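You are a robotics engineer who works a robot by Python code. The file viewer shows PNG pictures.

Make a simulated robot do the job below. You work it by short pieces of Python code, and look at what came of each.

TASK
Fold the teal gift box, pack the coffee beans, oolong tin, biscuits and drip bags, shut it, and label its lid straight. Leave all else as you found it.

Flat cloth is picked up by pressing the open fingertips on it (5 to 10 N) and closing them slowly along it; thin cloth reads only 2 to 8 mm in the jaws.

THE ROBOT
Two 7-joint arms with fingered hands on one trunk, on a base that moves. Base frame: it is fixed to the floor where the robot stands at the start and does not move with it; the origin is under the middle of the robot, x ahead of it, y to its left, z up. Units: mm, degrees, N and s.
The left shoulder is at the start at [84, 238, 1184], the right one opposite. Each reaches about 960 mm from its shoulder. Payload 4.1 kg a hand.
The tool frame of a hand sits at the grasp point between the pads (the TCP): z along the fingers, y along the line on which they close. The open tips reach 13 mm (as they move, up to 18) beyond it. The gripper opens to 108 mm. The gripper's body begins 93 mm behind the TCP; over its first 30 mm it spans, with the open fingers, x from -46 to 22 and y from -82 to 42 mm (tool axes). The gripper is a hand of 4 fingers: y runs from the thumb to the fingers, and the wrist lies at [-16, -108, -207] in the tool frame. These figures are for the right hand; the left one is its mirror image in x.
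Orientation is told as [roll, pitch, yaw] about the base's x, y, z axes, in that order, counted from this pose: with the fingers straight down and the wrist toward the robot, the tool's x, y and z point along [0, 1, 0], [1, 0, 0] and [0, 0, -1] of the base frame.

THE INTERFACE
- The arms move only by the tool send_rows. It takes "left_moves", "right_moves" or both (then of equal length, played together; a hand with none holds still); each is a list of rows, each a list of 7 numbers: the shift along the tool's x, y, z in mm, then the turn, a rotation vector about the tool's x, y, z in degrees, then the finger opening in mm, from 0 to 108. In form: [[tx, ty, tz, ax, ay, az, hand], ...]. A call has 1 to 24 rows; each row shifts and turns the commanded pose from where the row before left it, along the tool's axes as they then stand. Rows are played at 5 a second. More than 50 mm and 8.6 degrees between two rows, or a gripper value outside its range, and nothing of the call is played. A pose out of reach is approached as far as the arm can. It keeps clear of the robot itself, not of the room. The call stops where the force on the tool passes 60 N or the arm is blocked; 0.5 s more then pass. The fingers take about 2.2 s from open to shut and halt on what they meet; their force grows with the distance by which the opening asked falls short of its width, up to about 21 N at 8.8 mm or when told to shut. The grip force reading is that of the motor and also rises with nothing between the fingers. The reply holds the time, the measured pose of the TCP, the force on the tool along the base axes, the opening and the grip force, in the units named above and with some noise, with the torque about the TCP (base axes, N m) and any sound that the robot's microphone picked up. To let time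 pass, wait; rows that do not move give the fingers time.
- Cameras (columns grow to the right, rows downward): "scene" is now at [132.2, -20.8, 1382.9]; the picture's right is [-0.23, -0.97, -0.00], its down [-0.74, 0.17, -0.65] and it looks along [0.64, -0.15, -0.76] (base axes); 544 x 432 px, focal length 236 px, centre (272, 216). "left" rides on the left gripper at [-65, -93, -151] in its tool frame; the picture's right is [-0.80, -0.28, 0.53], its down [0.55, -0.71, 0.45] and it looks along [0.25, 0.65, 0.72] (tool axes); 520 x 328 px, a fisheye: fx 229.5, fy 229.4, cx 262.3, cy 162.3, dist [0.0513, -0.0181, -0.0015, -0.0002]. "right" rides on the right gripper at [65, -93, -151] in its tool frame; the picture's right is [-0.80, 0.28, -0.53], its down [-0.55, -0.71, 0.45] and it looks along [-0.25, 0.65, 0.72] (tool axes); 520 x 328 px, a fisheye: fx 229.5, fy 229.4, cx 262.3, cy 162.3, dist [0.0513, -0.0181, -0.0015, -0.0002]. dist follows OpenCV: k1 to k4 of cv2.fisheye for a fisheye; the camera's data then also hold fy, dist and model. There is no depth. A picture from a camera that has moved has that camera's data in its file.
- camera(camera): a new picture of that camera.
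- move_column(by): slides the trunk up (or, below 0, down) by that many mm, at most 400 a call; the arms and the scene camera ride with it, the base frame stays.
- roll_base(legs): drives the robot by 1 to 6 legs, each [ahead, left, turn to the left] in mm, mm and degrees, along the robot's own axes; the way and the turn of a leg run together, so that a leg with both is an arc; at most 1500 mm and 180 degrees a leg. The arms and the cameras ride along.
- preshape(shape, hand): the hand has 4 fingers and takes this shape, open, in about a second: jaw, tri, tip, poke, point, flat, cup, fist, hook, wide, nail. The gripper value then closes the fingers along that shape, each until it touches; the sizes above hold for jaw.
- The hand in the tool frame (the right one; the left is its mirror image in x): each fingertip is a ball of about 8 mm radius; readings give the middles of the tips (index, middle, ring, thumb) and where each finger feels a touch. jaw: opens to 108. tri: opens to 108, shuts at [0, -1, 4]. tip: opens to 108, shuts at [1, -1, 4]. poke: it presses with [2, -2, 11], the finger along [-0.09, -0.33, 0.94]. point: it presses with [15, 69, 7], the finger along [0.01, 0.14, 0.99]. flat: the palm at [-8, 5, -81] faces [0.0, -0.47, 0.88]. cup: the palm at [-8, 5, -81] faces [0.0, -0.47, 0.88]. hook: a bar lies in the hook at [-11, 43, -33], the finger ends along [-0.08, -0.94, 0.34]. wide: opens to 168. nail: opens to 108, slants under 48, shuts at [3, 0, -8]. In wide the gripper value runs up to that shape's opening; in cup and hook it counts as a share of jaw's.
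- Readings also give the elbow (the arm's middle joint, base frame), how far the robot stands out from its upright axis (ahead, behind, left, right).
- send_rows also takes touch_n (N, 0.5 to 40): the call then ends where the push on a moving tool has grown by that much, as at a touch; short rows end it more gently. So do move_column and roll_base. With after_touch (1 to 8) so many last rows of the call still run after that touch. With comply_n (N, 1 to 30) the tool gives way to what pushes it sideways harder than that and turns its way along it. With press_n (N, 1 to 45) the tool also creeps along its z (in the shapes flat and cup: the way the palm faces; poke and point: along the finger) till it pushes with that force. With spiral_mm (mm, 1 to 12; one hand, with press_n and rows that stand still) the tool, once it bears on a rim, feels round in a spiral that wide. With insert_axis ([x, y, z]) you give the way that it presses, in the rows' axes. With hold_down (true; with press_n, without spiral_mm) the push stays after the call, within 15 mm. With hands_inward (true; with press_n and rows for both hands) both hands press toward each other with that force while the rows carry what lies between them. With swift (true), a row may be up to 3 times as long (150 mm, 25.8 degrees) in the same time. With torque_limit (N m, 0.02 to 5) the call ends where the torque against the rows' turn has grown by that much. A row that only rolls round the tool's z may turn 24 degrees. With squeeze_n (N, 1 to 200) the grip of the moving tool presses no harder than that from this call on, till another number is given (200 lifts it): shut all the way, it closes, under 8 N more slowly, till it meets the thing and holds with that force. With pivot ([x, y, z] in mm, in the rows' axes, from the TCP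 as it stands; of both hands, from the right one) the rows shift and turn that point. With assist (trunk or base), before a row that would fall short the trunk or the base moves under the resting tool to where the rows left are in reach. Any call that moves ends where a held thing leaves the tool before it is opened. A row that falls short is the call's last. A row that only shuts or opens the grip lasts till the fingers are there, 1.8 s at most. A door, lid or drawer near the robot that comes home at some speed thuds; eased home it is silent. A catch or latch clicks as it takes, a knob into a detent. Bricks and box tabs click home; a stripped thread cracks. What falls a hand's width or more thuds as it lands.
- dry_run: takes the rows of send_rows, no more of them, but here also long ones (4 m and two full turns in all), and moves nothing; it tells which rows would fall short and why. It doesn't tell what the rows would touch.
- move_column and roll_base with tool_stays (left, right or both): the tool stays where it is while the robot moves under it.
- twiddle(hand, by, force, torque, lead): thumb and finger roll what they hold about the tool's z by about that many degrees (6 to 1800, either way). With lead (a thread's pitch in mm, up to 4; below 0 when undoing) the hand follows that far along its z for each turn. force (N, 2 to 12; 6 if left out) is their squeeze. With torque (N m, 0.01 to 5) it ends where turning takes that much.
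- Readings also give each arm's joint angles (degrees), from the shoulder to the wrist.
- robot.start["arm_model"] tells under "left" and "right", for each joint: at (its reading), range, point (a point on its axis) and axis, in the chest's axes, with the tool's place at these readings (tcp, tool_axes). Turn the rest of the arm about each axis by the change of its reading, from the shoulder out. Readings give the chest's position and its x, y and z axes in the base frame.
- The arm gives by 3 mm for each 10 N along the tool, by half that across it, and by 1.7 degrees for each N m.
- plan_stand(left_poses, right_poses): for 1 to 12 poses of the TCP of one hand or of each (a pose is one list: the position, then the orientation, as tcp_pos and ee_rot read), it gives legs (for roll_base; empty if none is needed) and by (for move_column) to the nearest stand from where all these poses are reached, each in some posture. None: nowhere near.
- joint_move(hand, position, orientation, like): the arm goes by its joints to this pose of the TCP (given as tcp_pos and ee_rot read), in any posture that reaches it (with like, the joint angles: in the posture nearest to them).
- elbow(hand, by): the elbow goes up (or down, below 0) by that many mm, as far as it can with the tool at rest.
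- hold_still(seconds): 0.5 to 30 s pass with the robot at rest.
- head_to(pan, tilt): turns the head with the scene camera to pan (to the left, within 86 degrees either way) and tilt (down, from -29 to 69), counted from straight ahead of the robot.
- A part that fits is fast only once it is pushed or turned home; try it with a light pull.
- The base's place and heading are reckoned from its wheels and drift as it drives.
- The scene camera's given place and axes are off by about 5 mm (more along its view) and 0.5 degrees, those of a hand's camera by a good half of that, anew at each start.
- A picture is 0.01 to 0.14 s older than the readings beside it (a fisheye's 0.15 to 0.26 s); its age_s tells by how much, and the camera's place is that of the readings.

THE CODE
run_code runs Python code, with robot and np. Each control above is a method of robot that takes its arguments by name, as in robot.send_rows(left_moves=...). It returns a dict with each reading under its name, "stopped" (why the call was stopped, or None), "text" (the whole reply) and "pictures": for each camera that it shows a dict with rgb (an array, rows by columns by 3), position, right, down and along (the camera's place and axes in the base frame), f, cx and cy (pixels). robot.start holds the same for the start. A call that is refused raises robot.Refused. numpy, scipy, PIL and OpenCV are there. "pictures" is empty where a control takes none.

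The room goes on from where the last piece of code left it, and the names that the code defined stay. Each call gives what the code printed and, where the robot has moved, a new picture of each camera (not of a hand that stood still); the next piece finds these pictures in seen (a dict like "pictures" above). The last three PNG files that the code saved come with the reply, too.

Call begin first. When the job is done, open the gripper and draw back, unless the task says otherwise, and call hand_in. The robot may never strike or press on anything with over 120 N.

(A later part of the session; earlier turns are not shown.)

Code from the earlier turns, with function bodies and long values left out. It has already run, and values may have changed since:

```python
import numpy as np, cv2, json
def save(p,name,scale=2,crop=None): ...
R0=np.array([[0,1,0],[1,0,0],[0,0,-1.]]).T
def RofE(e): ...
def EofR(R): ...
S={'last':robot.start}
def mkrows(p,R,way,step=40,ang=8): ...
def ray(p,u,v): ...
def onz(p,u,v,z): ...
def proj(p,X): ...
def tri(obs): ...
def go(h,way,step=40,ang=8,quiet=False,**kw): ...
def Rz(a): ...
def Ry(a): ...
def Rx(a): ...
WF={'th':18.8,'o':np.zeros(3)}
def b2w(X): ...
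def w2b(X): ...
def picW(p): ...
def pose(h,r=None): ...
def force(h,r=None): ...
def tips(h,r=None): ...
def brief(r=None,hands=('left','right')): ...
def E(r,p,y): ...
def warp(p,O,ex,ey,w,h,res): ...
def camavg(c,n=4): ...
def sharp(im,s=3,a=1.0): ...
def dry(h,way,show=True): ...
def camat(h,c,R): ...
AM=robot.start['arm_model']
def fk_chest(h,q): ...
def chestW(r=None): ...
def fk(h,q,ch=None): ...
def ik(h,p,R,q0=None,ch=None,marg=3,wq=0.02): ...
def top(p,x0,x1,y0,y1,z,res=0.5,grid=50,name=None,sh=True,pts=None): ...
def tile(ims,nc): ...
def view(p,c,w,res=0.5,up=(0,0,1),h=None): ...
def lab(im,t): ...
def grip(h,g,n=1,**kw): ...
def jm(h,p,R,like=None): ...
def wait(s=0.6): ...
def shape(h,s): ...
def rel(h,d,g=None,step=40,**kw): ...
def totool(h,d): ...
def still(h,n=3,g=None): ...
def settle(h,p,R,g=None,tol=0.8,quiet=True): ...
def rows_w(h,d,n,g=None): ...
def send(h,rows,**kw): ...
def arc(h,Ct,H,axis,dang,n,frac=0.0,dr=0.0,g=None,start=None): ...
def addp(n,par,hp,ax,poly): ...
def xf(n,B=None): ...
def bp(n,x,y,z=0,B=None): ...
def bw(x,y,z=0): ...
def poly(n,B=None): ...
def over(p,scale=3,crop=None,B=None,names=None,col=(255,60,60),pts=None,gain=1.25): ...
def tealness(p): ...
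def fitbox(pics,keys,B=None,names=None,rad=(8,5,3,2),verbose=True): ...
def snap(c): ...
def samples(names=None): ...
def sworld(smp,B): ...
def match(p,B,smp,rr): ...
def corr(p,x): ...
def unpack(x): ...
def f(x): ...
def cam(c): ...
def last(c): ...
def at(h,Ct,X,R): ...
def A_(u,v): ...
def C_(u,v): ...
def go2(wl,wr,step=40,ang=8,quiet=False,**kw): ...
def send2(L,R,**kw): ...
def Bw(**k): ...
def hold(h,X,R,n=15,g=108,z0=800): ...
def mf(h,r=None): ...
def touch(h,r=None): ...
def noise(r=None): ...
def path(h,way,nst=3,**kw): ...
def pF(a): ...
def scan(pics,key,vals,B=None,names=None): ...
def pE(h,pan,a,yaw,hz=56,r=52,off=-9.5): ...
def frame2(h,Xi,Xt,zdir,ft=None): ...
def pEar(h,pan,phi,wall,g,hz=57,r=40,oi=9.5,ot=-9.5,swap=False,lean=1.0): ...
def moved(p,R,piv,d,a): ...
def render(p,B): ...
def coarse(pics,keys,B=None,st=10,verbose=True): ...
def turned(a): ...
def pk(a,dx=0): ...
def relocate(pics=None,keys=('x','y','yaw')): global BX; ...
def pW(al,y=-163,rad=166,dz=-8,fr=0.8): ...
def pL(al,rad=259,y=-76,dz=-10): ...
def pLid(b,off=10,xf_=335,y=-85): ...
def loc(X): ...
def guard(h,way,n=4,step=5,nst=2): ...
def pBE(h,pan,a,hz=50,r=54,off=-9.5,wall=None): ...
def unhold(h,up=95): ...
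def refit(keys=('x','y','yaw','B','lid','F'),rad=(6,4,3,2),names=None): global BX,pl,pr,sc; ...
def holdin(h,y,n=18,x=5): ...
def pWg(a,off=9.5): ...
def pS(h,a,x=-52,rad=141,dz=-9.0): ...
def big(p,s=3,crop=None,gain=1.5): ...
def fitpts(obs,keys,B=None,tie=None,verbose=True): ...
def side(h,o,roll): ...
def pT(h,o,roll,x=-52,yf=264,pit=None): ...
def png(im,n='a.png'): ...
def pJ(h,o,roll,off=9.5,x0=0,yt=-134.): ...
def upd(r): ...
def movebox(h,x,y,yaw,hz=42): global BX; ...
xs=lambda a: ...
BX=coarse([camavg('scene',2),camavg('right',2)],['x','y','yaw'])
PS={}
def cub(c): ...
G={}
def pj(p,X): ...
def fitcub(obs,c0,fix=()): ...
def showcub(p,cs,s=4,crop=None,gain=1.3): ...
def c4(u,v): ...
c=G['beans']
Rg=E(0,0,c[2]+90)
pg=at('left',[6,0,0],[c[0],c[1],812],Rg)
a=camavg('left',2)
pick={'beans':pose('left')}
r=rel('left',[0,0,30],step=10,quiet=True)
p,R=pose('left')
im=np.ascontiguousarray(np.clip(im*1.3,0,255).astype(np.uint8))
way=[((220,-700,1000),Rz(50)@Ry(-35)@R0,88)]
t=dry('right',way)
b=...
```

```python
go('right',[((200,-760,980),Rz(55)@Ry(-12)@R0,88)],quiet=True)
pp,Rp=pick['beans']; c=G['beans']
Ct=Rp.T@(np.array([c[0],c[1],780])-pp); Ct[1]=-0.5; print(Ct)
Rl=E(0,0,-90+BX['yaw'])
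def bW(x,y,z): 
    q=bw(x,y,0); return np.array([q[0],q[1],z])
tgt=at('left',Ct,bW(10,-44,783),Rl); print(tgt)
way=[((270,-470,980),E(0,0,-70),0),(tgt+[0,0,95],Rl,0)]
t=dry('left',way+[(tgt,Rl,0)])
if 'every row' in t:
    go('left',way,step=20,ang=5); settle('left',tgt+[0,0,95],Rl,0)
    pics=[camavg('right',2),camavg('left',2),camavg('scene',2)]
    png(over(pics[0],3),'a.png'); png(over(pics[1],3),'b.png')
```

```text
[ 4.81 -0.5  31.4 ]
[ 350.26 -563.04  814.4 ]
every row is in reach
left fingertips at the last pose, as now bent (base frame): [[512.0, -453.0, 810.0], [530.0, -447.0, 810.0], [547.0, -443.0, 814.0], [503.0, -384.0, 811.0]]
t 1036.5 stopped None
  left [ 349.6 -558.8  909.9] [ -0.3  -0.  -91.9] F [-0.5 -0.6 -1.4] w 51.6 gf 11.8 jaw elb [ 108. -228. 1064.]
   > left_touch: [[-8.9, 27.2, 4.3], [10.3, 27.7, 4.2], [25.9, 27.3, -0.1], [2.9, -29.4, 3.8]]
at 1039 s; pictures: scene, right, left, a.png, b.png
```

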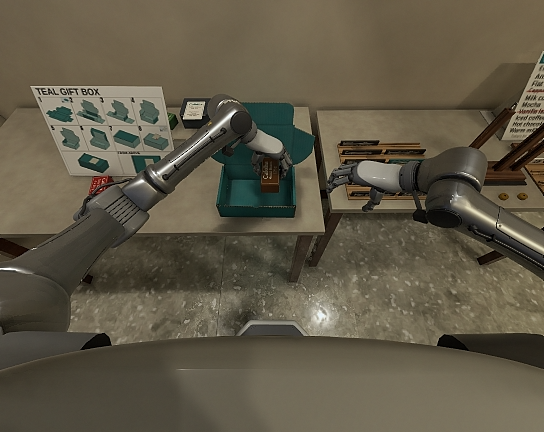

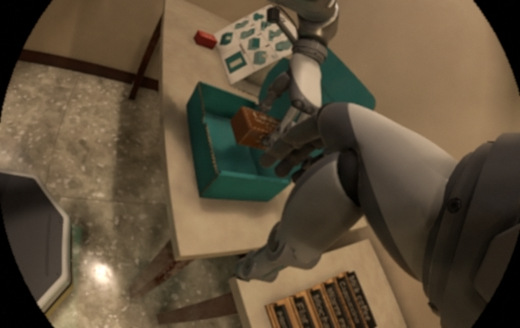

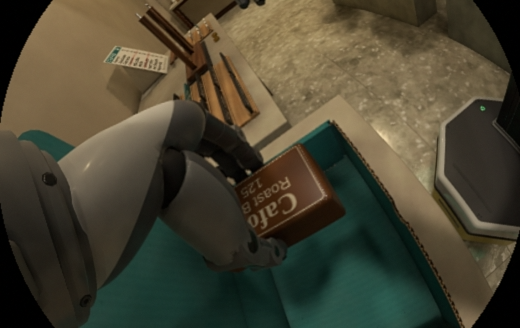

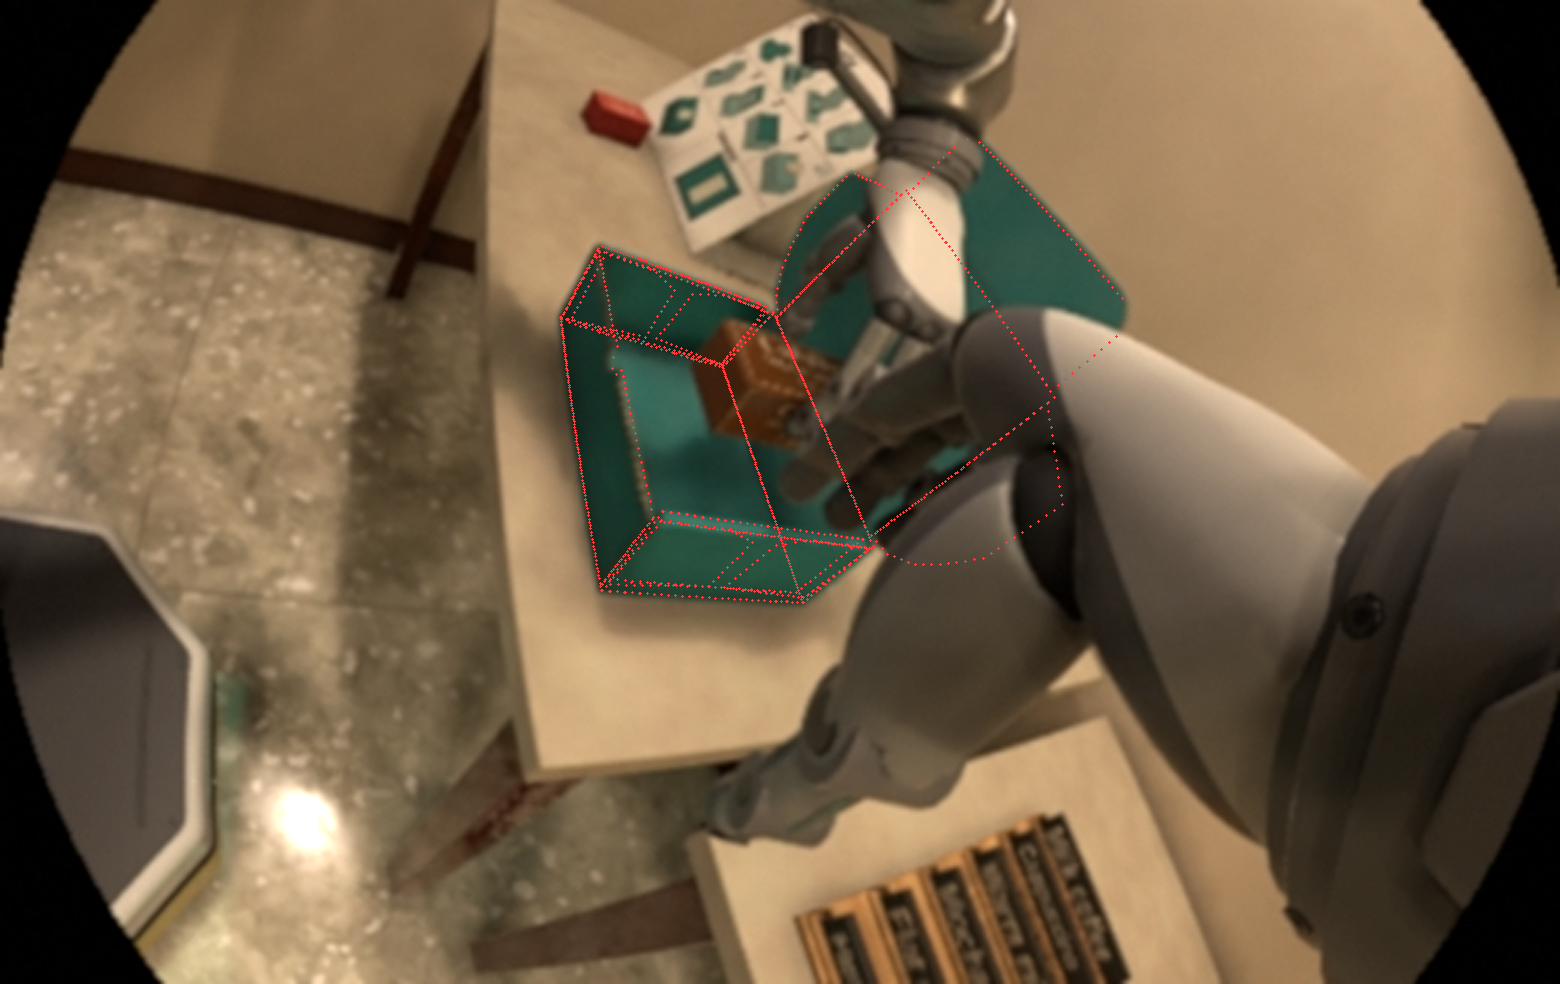

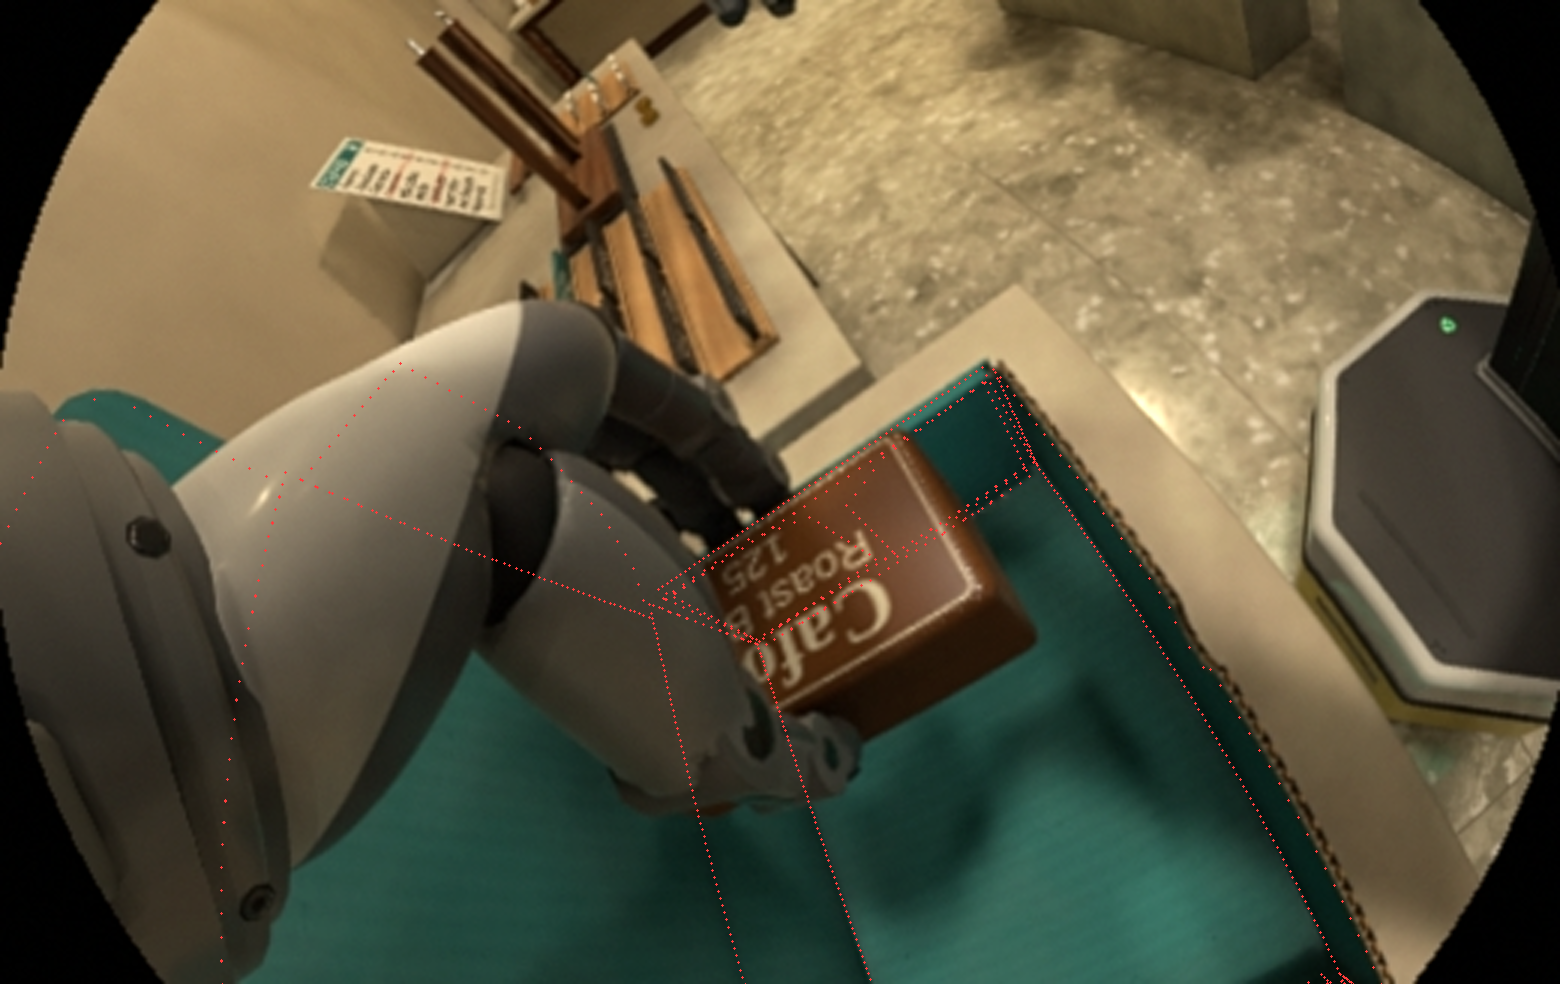

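```python
r=guard('left',[(tgt+[0,0,10],Rl,0)],n=2.5,step=6); print(r['stopped'],pose('left')[0],mf('left'))
if not r['stopped']:
    r=guard('left',[(tgt+[0,0,-4],Rl,0)],n=2,step=1.5); print(r['stopped'],pose('left')[0],mf('left'))
    r=grip('left',62,3); print(touch('left'))
    r=guard('left',[(tgt+[0,0,60],Rl,62)],n=3,step=8); print(r['stopped'])
    brief(hands=('left',))
```

```text
None [ 351.35 -563.48  824.4 ] [ 0.2  0.1 -1.5]
STOP stopped in row 8 (left hand): the force on the tool changed by as much as was asked; the commanded pose now lies on the row's line, as far along as the tool got
stopped in row 8 (left hand): the force on the tool changed by as much as was asked; the commanded pose now lies on the row's line, as far along as the tool got [ 349.64 -563.53  814.5 ] [ 0.5 -0.6  0.4]
None
None
t 1050.0 stopped None
  left [ 349.5 -562.7  874.6] [ -0.1   0.  -91.8] F [0.1 0.1 0.2] w 61.7 gf 0.1 jaw elb [ 101. -240. 1056.]
at 1050 s; pictures: scene, left
```

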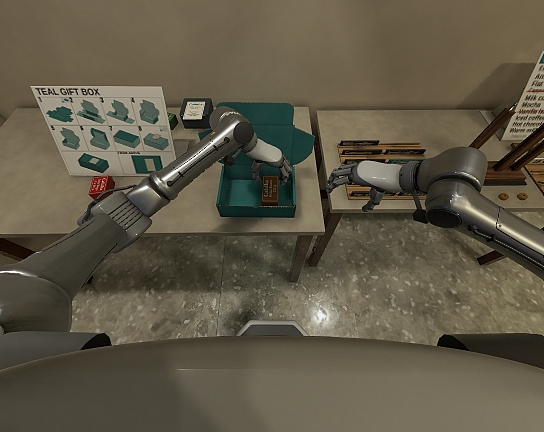

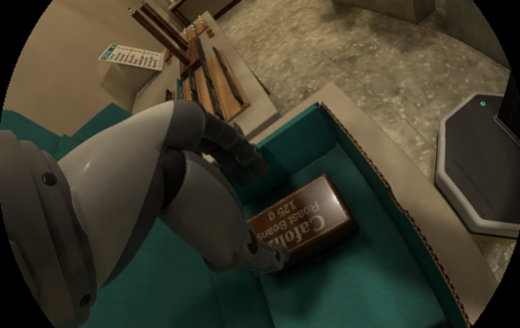

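```python
go('left',[(bW(0,0,890),E(0,0,-60),50),(bW(0,15,890),E(0,0,-10),50)],quiet=True); wait(0.8)
p,R=pose('left'); T=(tips('left')-p)@R; print(T)
a=np.degrees(np.arctan2(T[0,0]-T[3,0],T[0,1]-T[3,1])); print(a)
Rs=E(0,0,BX['yaw']-a); mid=(T[0]+T[3])/2
print(Rs@(T[0]-T[3]))
p0=at('left',mid,bW(5,5,812),Rs)
settle('left',p0+[0,0,60],Rs,50)
r=guard('left',[(p0,Rs,50)],n=2.5,step=6); print(r['stopped'],pose('left')[0])
pl=camavg('left',2); 
G['beans']=np.array([*bw(10,-44)[:2],BX['yaw'],112,56,43,783])
png(showcub(pl,[G['beans']],3,(150,0,520,328)),'a.png')
```

```text
[[ -9.   32.5   3.7]
 [  9.4  33.3   4. ]
 [ 27.5  32.8   1.3]
 [  2.7 -32.8   3.1]]
-10.15807318718263
[66.31 -2.03 -0.6 ]
None [ 352.54 -509.01  814.6 ]
at 1060 s; pictures: scene, left, a.png
```

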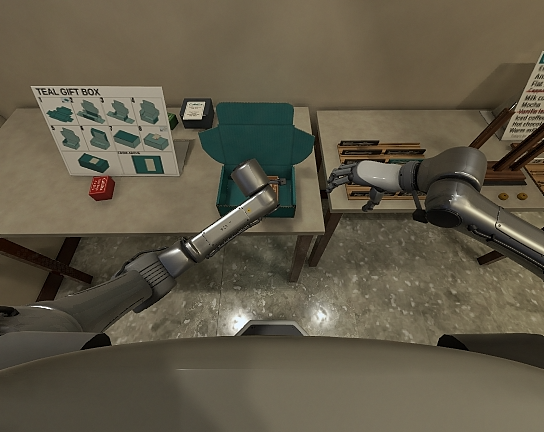

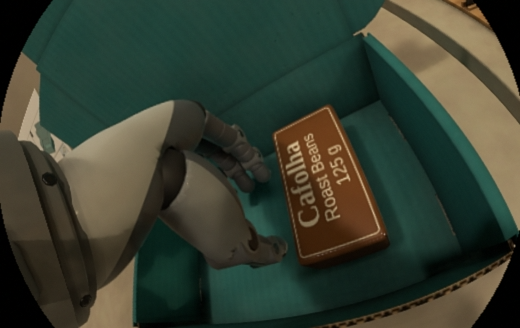

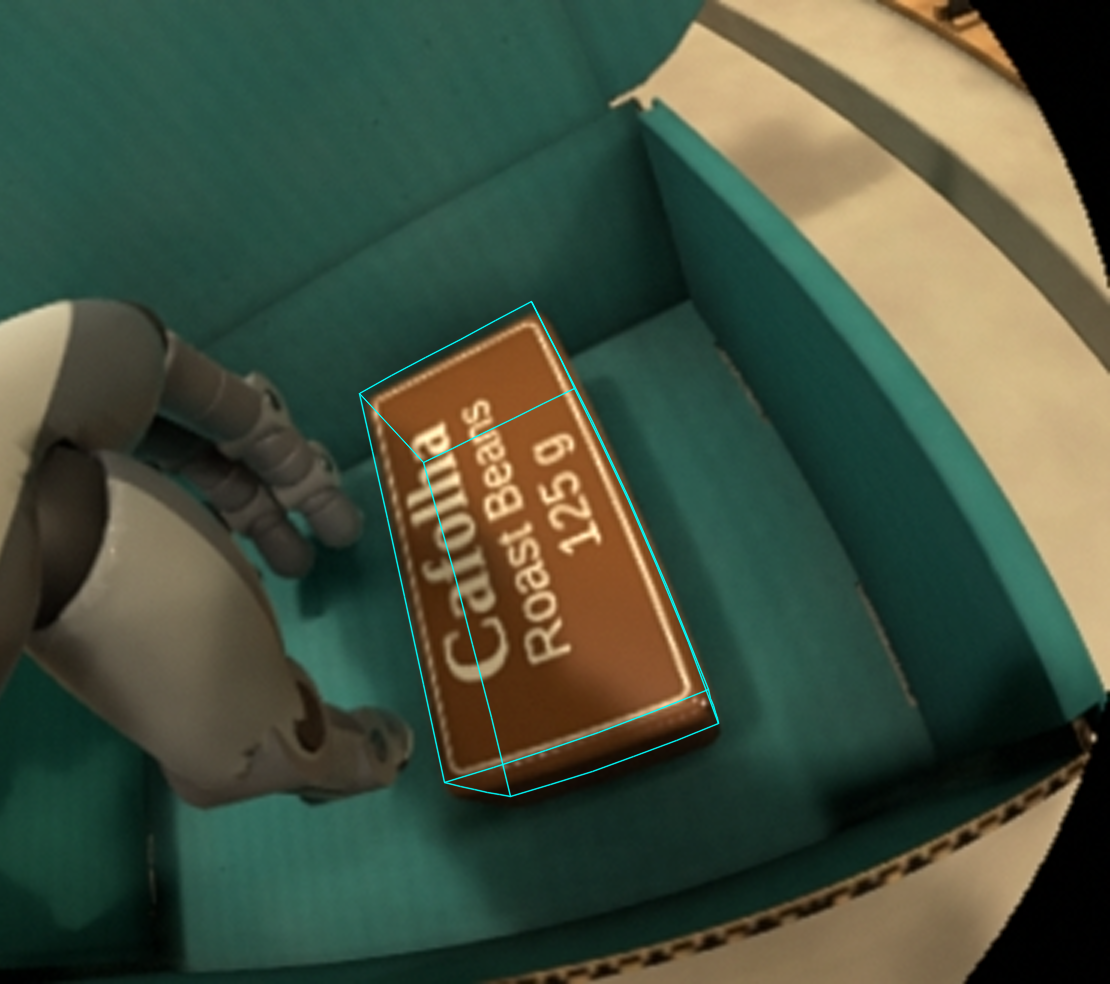

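```python
p1=at('left',mid,bW(5,-33,812),Rs)
r=path('left',[(p1,Rs,50)],step=3); print(pose('left')[0],mf('left'),touch('left'))
r=path('left',[(p0,Rs,50)],step=10)
pl=camavg('left',2); 
G['beans']=np.array([*bw(8,-71)[:2],BX['yaw'],112,56,43,783])
png(showcub(pl,[G['beans']],3,(150,0,520,328)),'a.png'); png(over(pl,3),'b.png')
r=guard('left',[(p0+[0,0,100],Rs,50)],n=3,step=10)
```

```text
[ 349.55 -549.96  815.5 ] [-0.5  0.4  0.2] None
at 1069 s; pictures: scene, left, a.png, b.png
```

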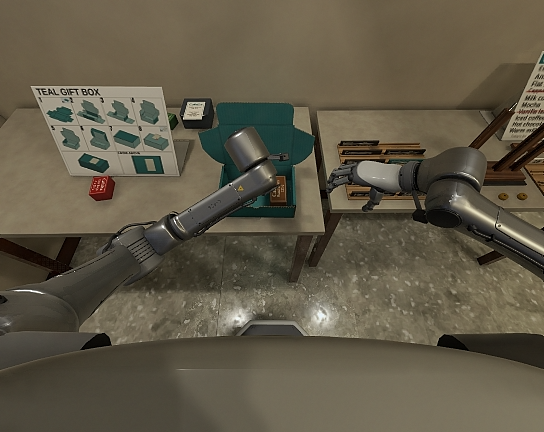

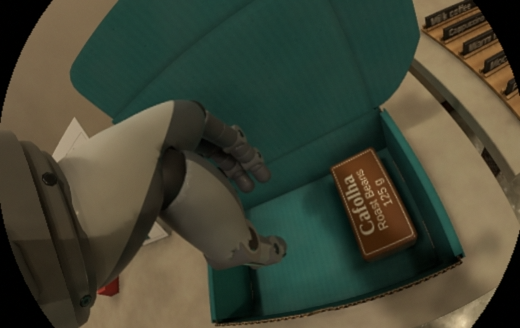

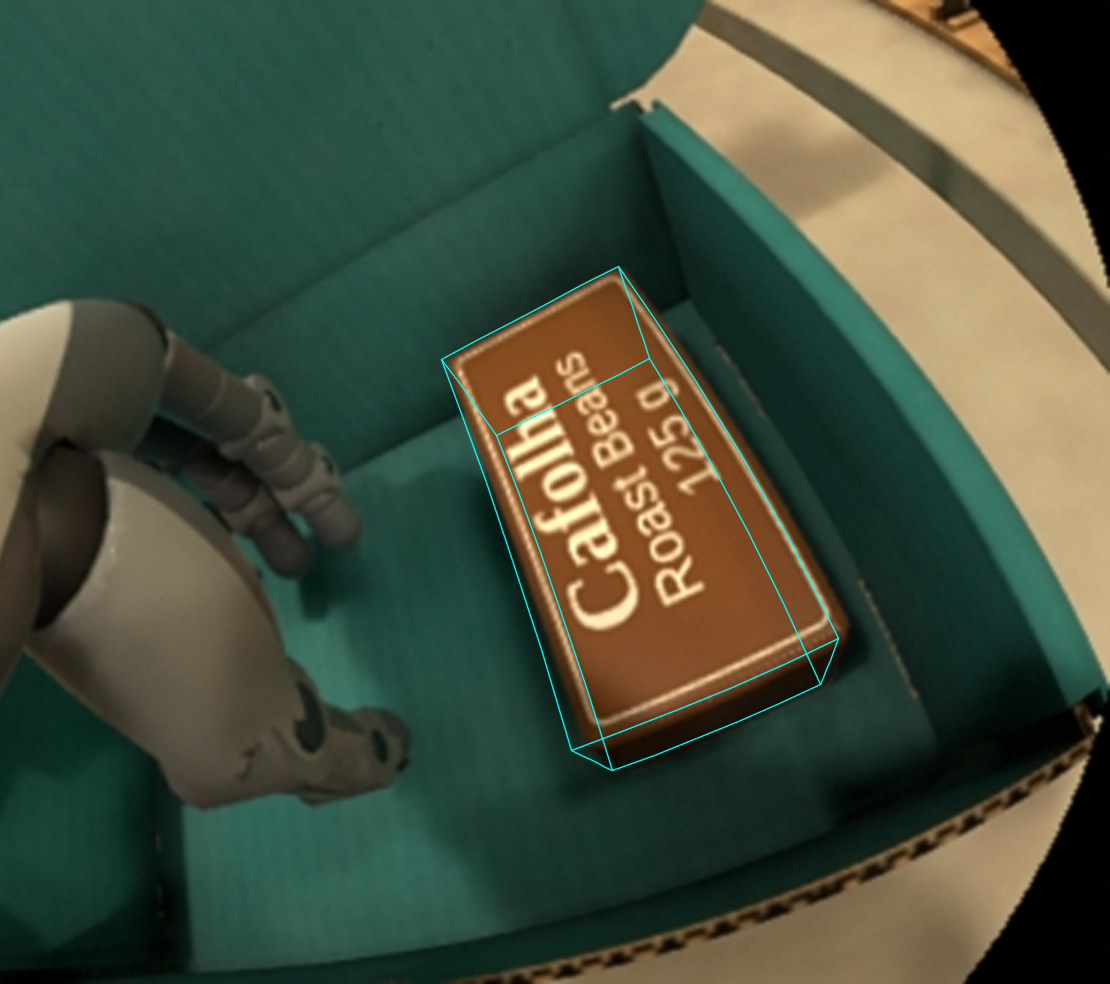

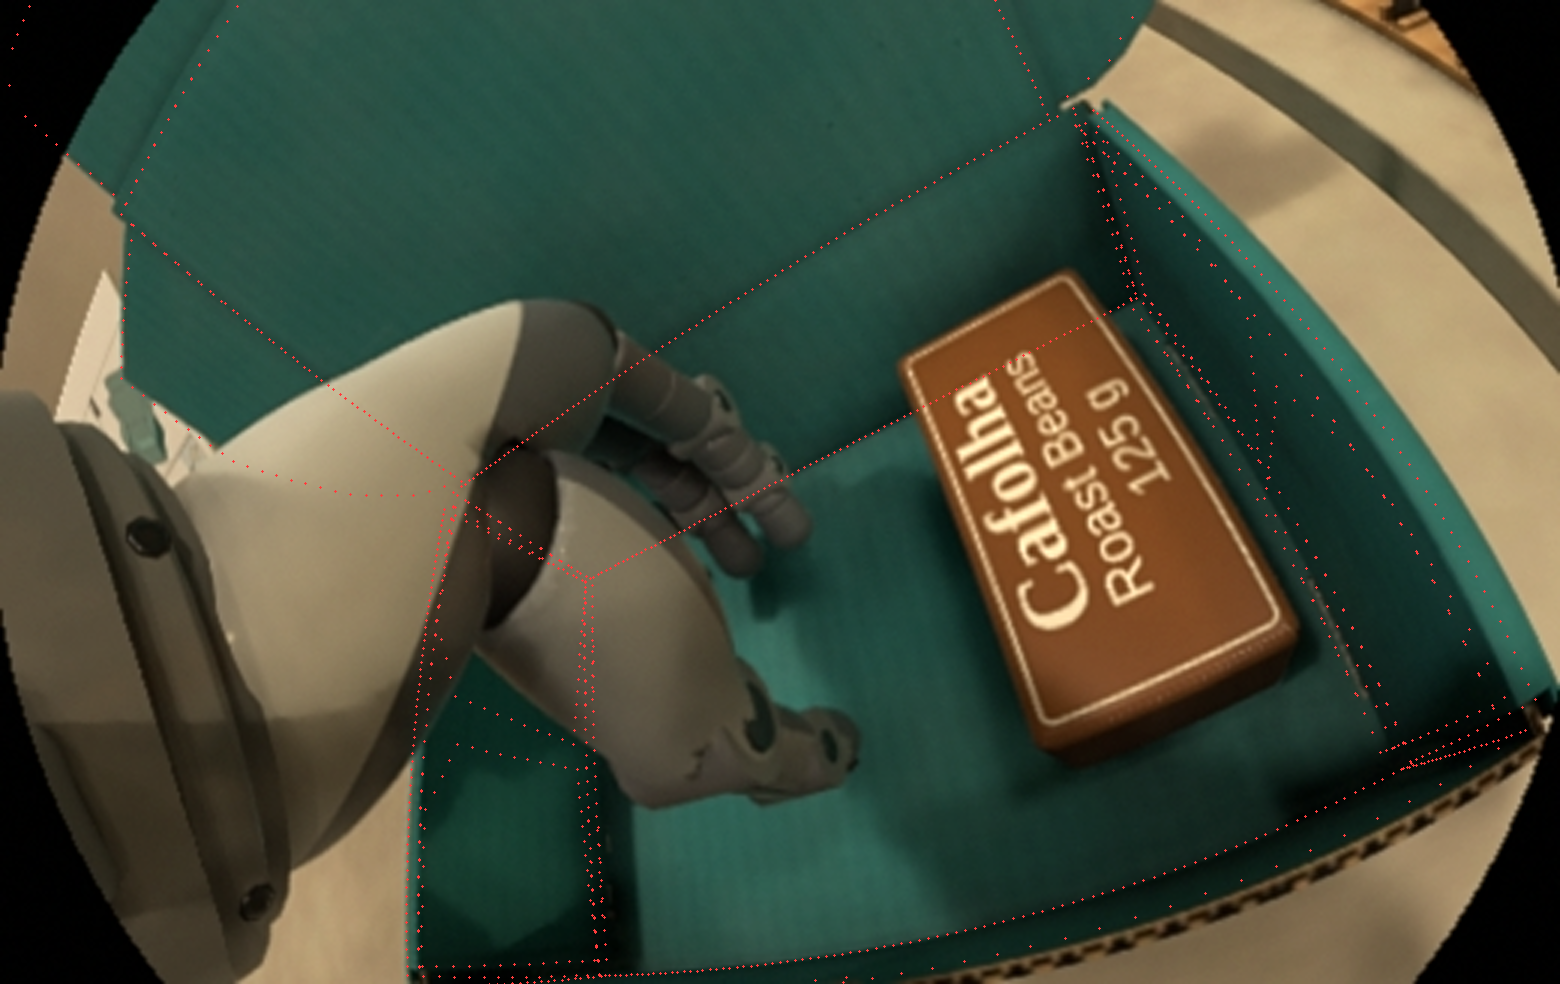

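```python
G['beans']=np.array([*bw(8,-72.5)[:2],BX['yaw']+1,112,56,43,783])
print(AM['left'])
q=S['last']['left_joint angles']; print(q); print(fk('left',q,chestW()))
print(S['last']['text'])
```

```text
{'at': [41.21, 20.4, -20.15, 115.45, 18.02, -111.21, 38.22], 'range': [[-66.0, 170.0], [-23.0, 147.0], [-147.0, 147.0], [2.0, 144.0], [-164.0, 164.0], [-115.0, 115.0], [-172.0, 172.0]], 'point': [[66.6, 167.6, 0.2], [80.9, 239.6, 5.3], [156.7, 271.1, -75.1], [356.1, 328.7, -247.5], [423.1, 268.9, -183.5], [537.0, 191.1, 5.2], [570.3, 191.0, -38.5]], 'axis': [[0.0009, -0.9558, -0.2939], [0.7505, -0.1936, 0.6319], [-0.6598, -0.2743, 0.6996], [-0.223, -0.8176, -0.5308], [-0.3643, 0.575, -0.7326], [-0.4917, -0.7868, -0.373], [-0.6055, 0.0011, 0.7959]], 'slides': [False, False, False, False, False, False, False], 'tcp': [646.2, 174.6, -201.2], 'tool_axes': [[-0.0008, 1.0, -0.002], [1.0, 0.0008, 0.0046], [0.0046, -0.002, -1.0]]}
[33.1, 16.9, -48.1, 104.9, 2.1, -96.6, 66.4]
(array([ 348.01, -510.59,  916.97]), array([[-0.14,  0.99,  0.01],
       [ 0.99,  0.14, -0.  ],
       [-0.  ,  0.01, -1.  ]]), array([[-192.97, -390.61, 1299.99],
       [-179.17, -318.42, 1303.36],
       [-115.75, -292.27, 1211.18],
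       [  49.07, -257.5 , 1000.41],
       [ 109.9 , -348.71, 1012.32],
       [ 237.44, -510.09, 1123.31],
       [ 270.42, -505.39, 1079.62]]), array([[-0.03, -0.96, -0.3 ],
       [ 0.83, -0.18,  0.52],
       [-0.55, -0.23,  0.8 ],
       [-0.64, -0.5 , -0.58],
       [-0.38,  0.86, -0.33],
       [-0.66, -0.5 , -0.55],
       [-0.6 , -0.09,  0.8 ]]))
time: 1069.2
left_tcp_pos: [494.3, -373.1, 914.1]
left_ee_rot: [0.1, 0.0, 27.3]
left_contact_force: [-0.1, -0.2, 0.6]
left_mean force: [0.33, 0.22, 0.2]
left_ft_torque: [0.0, 0.01, 0.02]
left_gripper_width: 49.7
left_grip_force: 0.2
left_shape: jaw
left_fingertips: [[-8.4, 32.8, 5.1], [9.4, 33.3, 4.0], [27.5, 32.8, 1.3], [2.7, -32.8, 3.1]]
left_joint angles: [33.1, 16.9, -48.1, 104.9, 2.1, -96.6, 66.4]
left_elbow: [129.4, -230.3, 999.5]
right_tcp_pos: [436.5, -659.0, 979.9]
right_ee_rot: [-0.5, -12.2, 74.3]
right_contact_force: [-0.6, -0.9, -0.1]
right_mean force: [0.43, -0.17, -0.64]
right_ft_torque: [-0.04, 0.01, 0.01]
right_gripper_width: 90.3
right_grip_force: 0.1
right_shape: jaw
right_fingertips: [[9.4, 50.5, 5.2], [-8.4, 51.5, 4.0], [-27.0, 51.8, 1.1], [-6.8, -51.4, 2.6]]
right_joint angles: [11.6, 61.3, -29.7, 139.1, 55.6, -51.4, 3.8]
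right_elbow: [247.5, -1106.1, 1111.1]
left joints allow a turn about the tool's z of: [250.0, -50.0]
trunk travel left (down, up): [-805.0, 135.0]
robot x, y, heading: [-74.8, -616.0, 17.4]
stands out: [686.0, 289.0, 375.0, 644.0]
chest position: [-70.4, -614.4, 1299.8]
chest axes: [[0.9539, 0.3, -0.0032], [-0.3, 0.9539, 0.0012], [0.0034, -0.0002, 1.0]]
head pan, tilt: [0.1, 60.0]
at 1069 s; pictures: none, as the robot has not moved
```

```python
def slabpts():
    P=[]
    for t in np.linspace(0,1,15):
        for y in np.linspace(-227,207,30): P.append((447+153*t,y,780+268*t))
    for t in np.linspace(0,1,8):
        for y in np.linspace(-227,207,30): P.append((645-45*t,y,780+268*t))
    return np.array(P)
CARD=slabpts()
def lidpts(): 
    P=[bp('lid',x,y) for x in np.linspace(155,312,8) for y in np.linspace(-179,179,16)]+[bp('tuck',x,y) for x in np.linspace(312,381,4) for y in np.linspace(-109,109,12)]
    return np.array(P)
try: LIDP=lidpts()
except Exception as e: print('lid',e)
def segd(P,a,b):
    d=b-a; t=np.clip((P-a)@d/(d@d+1e-9),0,1); return np.linalg.norm(P-a-t[:,None]*d,axis=1).min()
def caps(h,q,ch):
    p,R,pts,ax=fk(h,q,ch); s=1 if h=='right' else -1
    return [(pts[2],pts[3],62),(pts[3],pts[4],60),(pts[4],pts[5],48),(pts[5]+ax[6]*25,pts[6],55),(pts[6],p+R@[-12*s,-25,-105],42),(p+R@[65*s,-93,-151],pts[6],25)]
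def clear(h,q,ch):
    C=caps(h,q,ch)
    return (min(segd(CARD,a,b)-r for a,b,r in C),min(segd(LIDP,a,b)-r for a,b,r in C),min(885-max(a[0],b[0])-r for a,b,r in C))
def sols(h,p,R,ch,n=10,seed=0):
    rng=np.random.default_rng(seed); rg=np.array(AM[h]['range']); out=[]; s=1 if h=='left' else -1
    for i in range(n):
        q0=np.array([rng.uniform(10,110),rng.uniform(10,100),rng.uniform(-90,60)*s,rng.uniform(40,130),rng.uniform(-100,100),rng.uniform(-110,-20),rng.uniform(-120,120)])
        q,e,a=ik(h,np.array(p,float),R,q0,ch,marg=5)
        if e<2 and a<1: out.append((min(clear(h,q,ch)),q))
    return sorted(out,key=lambda x:-x[0])
def chest(x,y,z,yaw=0): return (np.array([x,y,z],float),Rz(yaw))
c=G['tin']; b=G['bisc']
import time; t0=time.time()
for ch in [(50,-330,1430),(120,-250,1430),(120,-100,1430),(120,-450,1430)]:
    print(ch)
    for nm,g,z,ys in [('tin',c,817,[-18,-108,72]),('bisc',b,806,[-19])]:
        for y in ys:
            for pt in (0,10):
                R=Rz(y)@Ry(pt)@R0; so=sols('left',[g[0],g[1],z],R,chest(*ch),6)
                if so: print('  ',nm,y,pt,np.round(clear('left',so[0][1],chest(*ch))),np.round(so[0][1]),np.round(fk('left',so[0][1],chest(*ch))[2][3]),len(so))
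    print(time.time()-t0)
```

```text
(50, -330, 1430)
   tin -18 0 [-24. 174. 117.] [ 66. -15. 112.  50. -33. -40. -79.] [ 441. -220. 1246.] 6
   tin -18 10 [  4. 172.  99.] [ 64. -13. 105.  38. -53. -40. -54.] [ 443. -204. 1240.] 6
   tin 72 0 [ 16. 191.  81.] [ 71.  -7. 142.  29.  10.  44. -79.] [ 465. -188. 1268.] 6
   tin 72 10 [ -6. 217.  72.] [ 52.  15. -81.  43.  43. -71. 126.] [ 437.  -63. 1203.] 6
   bisc -19 0 [-19. 294.  74.] [ 50.  13.  37.  14.  18. -37. -55.] [ 442.  -32. 1217.] 6
8.180542230606079
(120, -250, 1430)
   tin -18 0 [-41. 234. 117.] [ 32.  29. -69.  76.  10. -40.  59.] [ 411.  130. 1146.] 5
   tin -18 10 [-15. 247.  99.] [ 43.  30. -81.  75.  29. -43.  59.] [ 466.  123. 1191.] 5
   tin -108 0 [ 44. 348.  32.] [  57.   13. -142.   14.   15.   63.   48.] [ 513.   11. 1211.] 3
   tin -108 10 [ 48. 337.  43.] [ 52.  21. -71.  50.  95. -58. -82.] [ 514.   50. 1220.] 4
   tin 72 0 [-25. 205.  81.] [ 46.  10. -80.  55.  28. -89. 139.] [ 478.   -9. 1169.] 5
   tin 72 10 [-10. 236.  72.] [ 46.  15. -77.  62.  34. -84. 137.] [ 482.   26. 1176.] 6
   bisc -19 0 [ 16. 276.  74.] [ 64.  -9. 116.  53. -29. -48. -91.] [ 520. -101. 1239.] 6
   bisc -19 10 [ 40. 281.  56.] [ 63.  -8. 111.  44. -47. -44. -70.] [ 521.  -93. 1238.] 6
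14.980725049972534
(120, -100, 1430)
   tin -18 0 [-39. 234. 117.] [ 33.   9. -64.  63.   3. -47.  57.] [ 416.  149. 1117.] 5
   tin -18 10 [-13. 247.  99.] [ 49.  12. -86.  62.  29. -47.  66.] [ 491.  151. 1184.] 5
   tin 72 10 [ -0. 236.  72.] [ 55. -11. -85.  27.  45. -76. 135.] [ 470.   -7. 1203.] 5
   bisc -19 0 [ 19. 347.  74.] [ 73. -18. 133.  53. -37. -32. -92.] [ 514.  -23. 1278.] 6
   bisc -19 10 [ 42. 335.  56.] [ 71. -18. 128.  41. -67. -30. -58.] [ 510.  -18. 1266.] 6
22.244831323623657
(120, -450, 1430)
   tin -18 0 [-21. 152. 117.] [  66.   -8.  121.   65.  -26.  -56. -100.] [ 526. -298. 1247.] 6
   tin -18 10 [ 20. 156.  99.] [ 66.  -8. 118.  57. -42. -51. -85.] [ 528. -297. 1251.] 6
   tin -108 10 [ 46. 212.  43.] [  52.   10.   45.   15.   -1.  -81. -127.] [ 522. -170. 1226.] 4
   tin 72 0 [-9.  3. 81.] [ 32. -17.  42.  51. -71. -57.  79.] [ 394. -321. 1122.] 5
   tin 72 10 [24. 94. 72.] [  64.  -18.  120.   52. -113.  -32.   65.] [ 495. -355. 1233.] 6
   bisc -19 0 [  9. 266.  74.] [ 53.  19. 110.  22. -30. -48. -86.] [ 505. -100. 1227.] 6
   bisc -19 10 [ 20. 268.  57.] [ 48.  21.  49.  12.   4. -47. -59.] [ 501.  -93. 1226.] 6
30.46480131149292
at 1069 s; pictures: none, as the robot has not moved
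```

```python
CARD=slabpts()[:450]
print(AM['right']['at'],AM['right']['range'])
t0=time.time()
for ch in [(120,-300,1430),(120,-100,1430),(120,100,1430)]:
    print(ch)
    for h,nm,g,z,y in [('right','tin',c,817,72),('right','biscW',b,806,71),('left','tin',c,817,-108),('left','biscW',b,806,-109)]:
        for pt,ro in ((0,0),(0,12),(0,-12)):
            R=Rz(y)@Rx(ro)@Ry(pt)@R0; so=sols(h,[g[0],g[1],z],R,chest(*ch),5)
            if so: print('  ',h,nm,y,ro,np.round(clear(h,so[0][1],chest(*ch))),np.round(so[0][1]),np.round(fk(h,so[0][1],chest(*ch))[2][3]),len(so),'worst',round(so[-1][0]))
    print(time.time()-t0)
```

```text
[-10.5, 50.56, 39.81, 112.55, 62.96, -87.73, -6.95] [[-66.0, 170.0], [-23.0, 147.0], [-147.0, 147.0], [2.0, 144.0], [-164.0, 164.0], [-115.0, 115.0], [-172.0, 172.0]]
(120, -300, 1430)
   right tin 72 -12 [ 16.  37. 114.] [ 52.  -8. -75.  14. -77.  21. 109.] [ 473. -409. 1195.] 3 worst -14
   left tin -108 0 [ 43. 327.  32.] [  56.   17. -142.   14.   16.   66.   45.] [ 510.  -13. 1211.] 3 worst 31
   left tin -108 12 [ 78. 340.  76.] [  70.   19. -138.   37. -159.  -47. -142.] [ 560.  -25. 1297.] 4 worst -7
8.909088611602783
(120, -100, 1430)
   right tin 72 0 [ 63. 213.  92.] [  74.   10. -133.   45. -159.  -21. -101.] [ 566. -304. 1310.] 4 worst -15
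   right tin 72 12 [ 75. 179.  60.] [  68.    3. -141.   21. -159.  -45.  -87.] [ 539. -275. 1260.] 5 worst -8
   right tin 72 -12 [ 32. 202. 114.] [  74.   15. -128.   54. -144.   -6. -129.] [ 569. -330. 1317.] 4 worst -29
   right biscW 71 -12 [ -4. 178.  72.] [ 59. -18. 142.  17. 112.  25.  63.] [ 471. -195. 1201.] 3 worst -8
   left tin -108 12 [ 68. 340.  76.] [  72.   -1. -142.   26. -159.  -42. -125.] [ 538.   42. 1274.] 4 worst -2
   left biscW -109 12 [ 38. 462.  34.] [  52.   11.  -43.   21.   92.  -63. -118.] [ 516.  140. 1214.] 2 worst 33
17.057145833969116
(120, 100, 1430)
   right tin 72 0 [ 61. 225.  92.] [  69.   28. -132.   45. -159.  -34. -115.] [ 554. -229. 1311.] 5 worst -40
   right tin 72 12 [ 67. 229.  60.] [  62.   18. -139.   15. -159.  -60.  -99.] [ 532. -179. 1244.] 5 worst -4
   right tin 72 -12 [ 28. 202. 114.] [  68.   35. -123.   58. -156.  -17. -133.] [ 545. -269. 1324.] 5 worst -41
   right biscW 71 0 [ 72. 299.  50.] [  67.    7. -139.   22. -159.  -36.  -97.] [ 542.  -95. 1260.] 5 worst -19
   right biscW 71 -12 [ 58. 306.  72.] [  71.   14. -130.   42. -156.  -14. -116.] [ 561. -130. 1296.] 4 worst -46
24.16046690940857
at 1069 s; pictures: none, as the robot has not moved
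```

```python
t0=time.time()
for ch in [(170,-250,1430,-30),(170,-120,1430,-35),(170,50,1430,-35)]:
    print(ch)
    for h,nm,g,z,y,pt,ro in [('left','tin',c,817,-108,0,0),('left','tin',c,817,-108,0,12),('left','tin',c,817,-18,12,0),('left','bisc',b,806,-19,0,0),('left','bisc',b,806,-19,10,0),('left','bisc',b,806,-19,10,-15),('left','biscW',b,806,-109,0,15)]:
        R=Rz(y)@Rx(ro)@Ry(pt)@R0; so=sols(h,[g[0],g[1],z],R,chest(*ch),5)
        if so: print('  ',h,nm,y,pt,ro,np.round(clear(h,so[0][1],chest(*ch))),np.round(so[0][1]),np.round(fk(h,so[0][1],chest(*ch))[2][3]),[round(s[0]) for s in so])
    print(time.time()-t0)
```

```text
(170, -250, 1430, -30)
   left tin -108 0 0 [113. 353.  31.] [  62.   56. -129.   72. -159.  -31. -143.] [ 726.    2. 1351.] [31, 31, 30, -10]
   left tin -108 0 12 [ 72. 340.  76.] [ 17.  67. -62.  97.  99. -22. -79.] [ 603.  167. 1272.] [72, 71, 31, -27, -41]
   left tin -18 12 0 [ 28. 167.  96.] [ 68. -10. 133.  93. -26. -58. -93.] [ 588. -334. 1251.] [28, 14, 8, -42, -43]
   left bisc -19 0 0 [ 24. 254.  74.] [  55.   11.  134.   84.  -15.  -73. -110.] [ 651. -193. 1210.] [24, -7, -12, -39, -42]
   left bisc -19 10 0 [ 62. 276.  56.] [  59.   13.  135.   80.  -30.  -64. -104.] [ 667. -194. 1232.] [56, 41, 16, 15, -46]
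   left bisc -19 10 -15 [ 82. 323.  47.] [ 56.  24. 142.  68. -40. -73. -98.] [ 687. -125. 1237.] [47, 47, 38, 32, -40]
   left biscW -109 0 15 [129. 449.  42.] [  44.   67. -115.   59. -159.  -43. -165.] [ 676.  106. 1324.] [42, 42, 25, -9, -42]
6.9499781131744385
(170, -120, 1430, -35)
   left tin -108 0 0 [113. 353.  31.] [ 30.  60. -71.  92.  98. -27. -59.] [ 675.  191. 1259.] [31, 30, -9]
   left tin -108 0 12 [ 90. 340.  76.] [ 33.  63. -92.  94.  32.  -1.  -0.] [ 679.  200. 1276.] [76, 54, -17, -27]
   left tin -18 12 0 [ 28. 183.  96.] [ 72. -18. 134.  91. -29. -47. -81.] [ 536. -281. 1272.] [28, 24, -10, -39, -41]
   left bisc -19 0 0 [ 24. 242.  74.] [  60.   -1.  133.   93.  -10.  -67. -104.] [ 611. -179. 1216.] [24, -7, -15, -30, -38]
   left bisc -19 10 0 [ 62. 267.  56.] [ 63.   2. 134.  87. -26. -60. -97.] [ 630. -179. 1237.] [56, 35, 21, -16, -40]
   left bisc -19 10 -15 [ 55. 432.  47.] [  7.  68. -66.  86.  -2. -11. 106.] [ 598.  294. 1265.] [47, 47, 29, 18, -42]
   left biscW -109 0 15 [110. 478.  42.] [  31.   72. -102.   84.   35.   21.   -8.] [ 669.  244. 1313.] [42, 42, -23, -39]
13.194720268249512
(170, 50, 1430, -35)
   left tin -108 0 0 [113. 353.  31.] [  71.   32. -128.   62. -159.  -20. -119.] [ 728.   84. 1333.] [31, 31, 30, -14]
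   left tin -108 0 12 [ 95. 340.  76.] [ 44.  46. -95.  85.  36. -10.   6.] [ 703.  241. 1241.] [76, 76, -34, -42]
   left tin -18 12 0 [ 27. 250.  96.] [ 35.  35. -75.  86.  19. -64.  92.] [ 652.  219. 1171.] [27, -40, -44, -46]
   left bisc -19 0 0 [ 18. 288.  74.] [ 68. -18. 131.  90. -10. -47. -93.] [ 533. -100. 1252.] [18, -3, -19, -39, -41]
   left bisc -19 10 0 [ 48. 296.  56.] [ 69. -16. 129.  83. -31. -43. -76.] [ 545.  -97. 1258.] [48, 38, 12, -38, -43]
   left bisc -19 10 -15 [ 81. 363.  47.] [ 71.  -2. 142.  80. -31. -57. -86.] [ 619.  -52. 1275.] [47, 46, 30, -40, -43]
   left biscW -109 0 15 [114. 478.  42.] [ 38.  60. -96.  86.  35.   4.  -2.] [ 693.  339. 1272.] [42, 42, -6, -34]
19.252617835998535
at 1069 s; pictures: none, as the robot has not moved
```

```python
go('left',[(bW(-40,30,960),E(0,0,0),80),((200,-330,1050),E(0,0,-30),80),((135,-280,1060),E(0,0,-40),80)],quiet=True)
way=[((50,-920,1010),E(0,0,20),88)]
dry('right',way); go('right',way,quiet=True)
r=upd(robot.move_column(by=130)); brief(); c0,C0=chestW(); print(c0,np.degrees(np.arctan2(C0[1,0],C0[0,0])))
print([l for l in r['text'].split('\n') if l.startswith(('stands','trunk','robot'))])
def baseW():
    x,y,th=S['last']['robot x, y, heading']; q=b2w([x,y,0]); return q[0],q[1],th-WF['th']
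print(baseW())
def drive(x,y,th,**kw):
    x0,y0,t0=baseW(); d=Rz(-t0)@np.array([x-x0,y-y0,0]); legs=[]
    if np.hypot(d[0],d[1])>2: legs.append([float(d[0]),float(d[1]),0.0])
    if abs(th-t0)>0.5: legs.append([0.0,0.0,float(th-t0)])
    r=upd(robot.roll_base(legs=legs,**kw)); print(r['stopped'],np.round(baseW(),1)); return r
drive(-200,-120,-35)
brief()
```

```text
!! left hand out of reach, approached as far as the arm can: row 9 (row 9: joint 3, 4 at its end (1 is at the shoulder); short by 28.0 mm and 3.0 degrees)
right hand would fall short: row 1 (row 1: joint 3, 4 at its end (1 is at the shoulder); short by 63.0 mm and 10.0 degrees; another posture of the arm reaches the last pose; with assist the robot looks for a place from which the rows are in reach)
right fingertips at the last pose, as now bent (base frame): [[379.0, -817.0, 1004.0], [390.0, -831.0, 1005.0], [403.0, -845.0, 1008.0], [308.0, -894.0, 1006.0]]
   !! right hand out of reach, approached as far as the arm can: row 5 (row 5: joint 3, 4 at its end (1 is at the shoulder); short by 25.0 mm and 4.0 degrees)
t 1077.7 stopped None
  left [ 201.7 -329.8 1179.6] [ -0.1  -0.3 -30.2] F [ 0.1 -0.3  0.6] w 81.1 gf 0.0 jaw elb [   3.  -13. 1589.]
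  right [  92.  -878.4 1129.4] [ 0.8 -3.7 29.8] F [ 0.1 -0.7  0.2] w 90.3 gf 0.0 jaw elb [ -167. -1163.  1538.]
[-264.48 -554.63 1428.2 ] -1.5300373983014415
['trunk travel left (down, up): [-935.0, 5.0]', 'robot x, y, heading: [-74.7, -615.9, 17.4]', 'stands out: [544.0, 289.0, 635.0, 685.0]']
(np.float64(-268.5771378044274), np.float64(-556.3881892018946), -1.588314369945138)
None [-203.8 -117.4  -34.1]
t 1081.9 stopped None
  left [ 316.  -182.5 1180.7] [ -0.1  -0.3 -62.9] F [ 0.8 -0.8 -0.4] w 81.1 gf 0.0 jaw elb [ 319.  190. 1589.]
  right [ -72.8 -584.5 1129.5] [ 0.7 -3.8 -2.9] F [ 0.3 -0.5  0.3] w 90.3 gf 0.2 jaw elb [-444. -683. 1537.]
at 1082 s; pictures: scene, right, left
```

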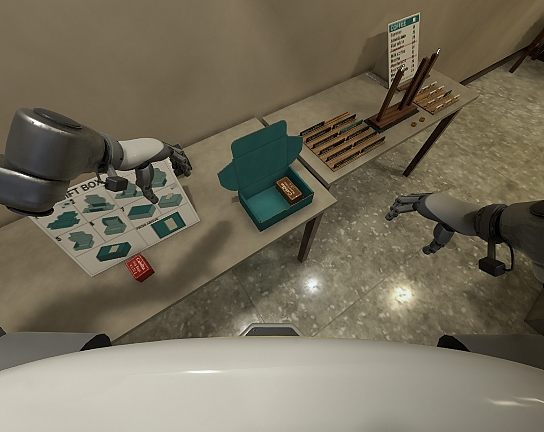

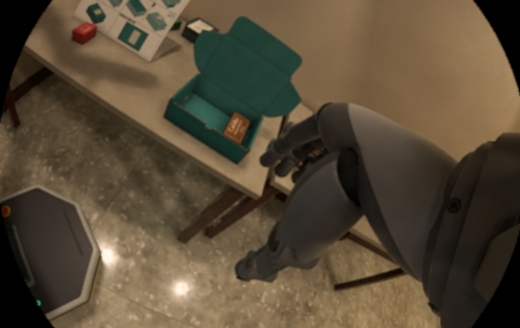

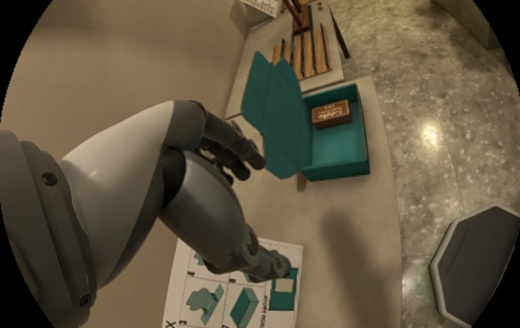

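```python
drive(145,-120,-34.1)
brief()
wait(0.5); pics=[camavg('right',2),camavg('left',2),camavg('scene',2)]
png(over(pics[0],2),'a.png'); png(over(pics[2],2),'b.png')
```

```text
None [ 147.9 -122.2  -34.3]
t 1084.0 stopped None
  left [ 668.8 -182.3 1178.2] [ -0.3  -0.2 -62.8] F [ 1.3 -0.6 -0.5] w 81.1 gf 0.0 jaw elb [ 666.  194. 1587.]
  right [ 280.2 -583.8 1128.8] [ 0.7 -3.5 -2.9] F [ 1.   0.3 -0.3] w 90.3 gf 0.0 jaw elb [ -98. -685. 1538.]
at 1085 s; pictures: scene, right, left, a.png, b.png
```

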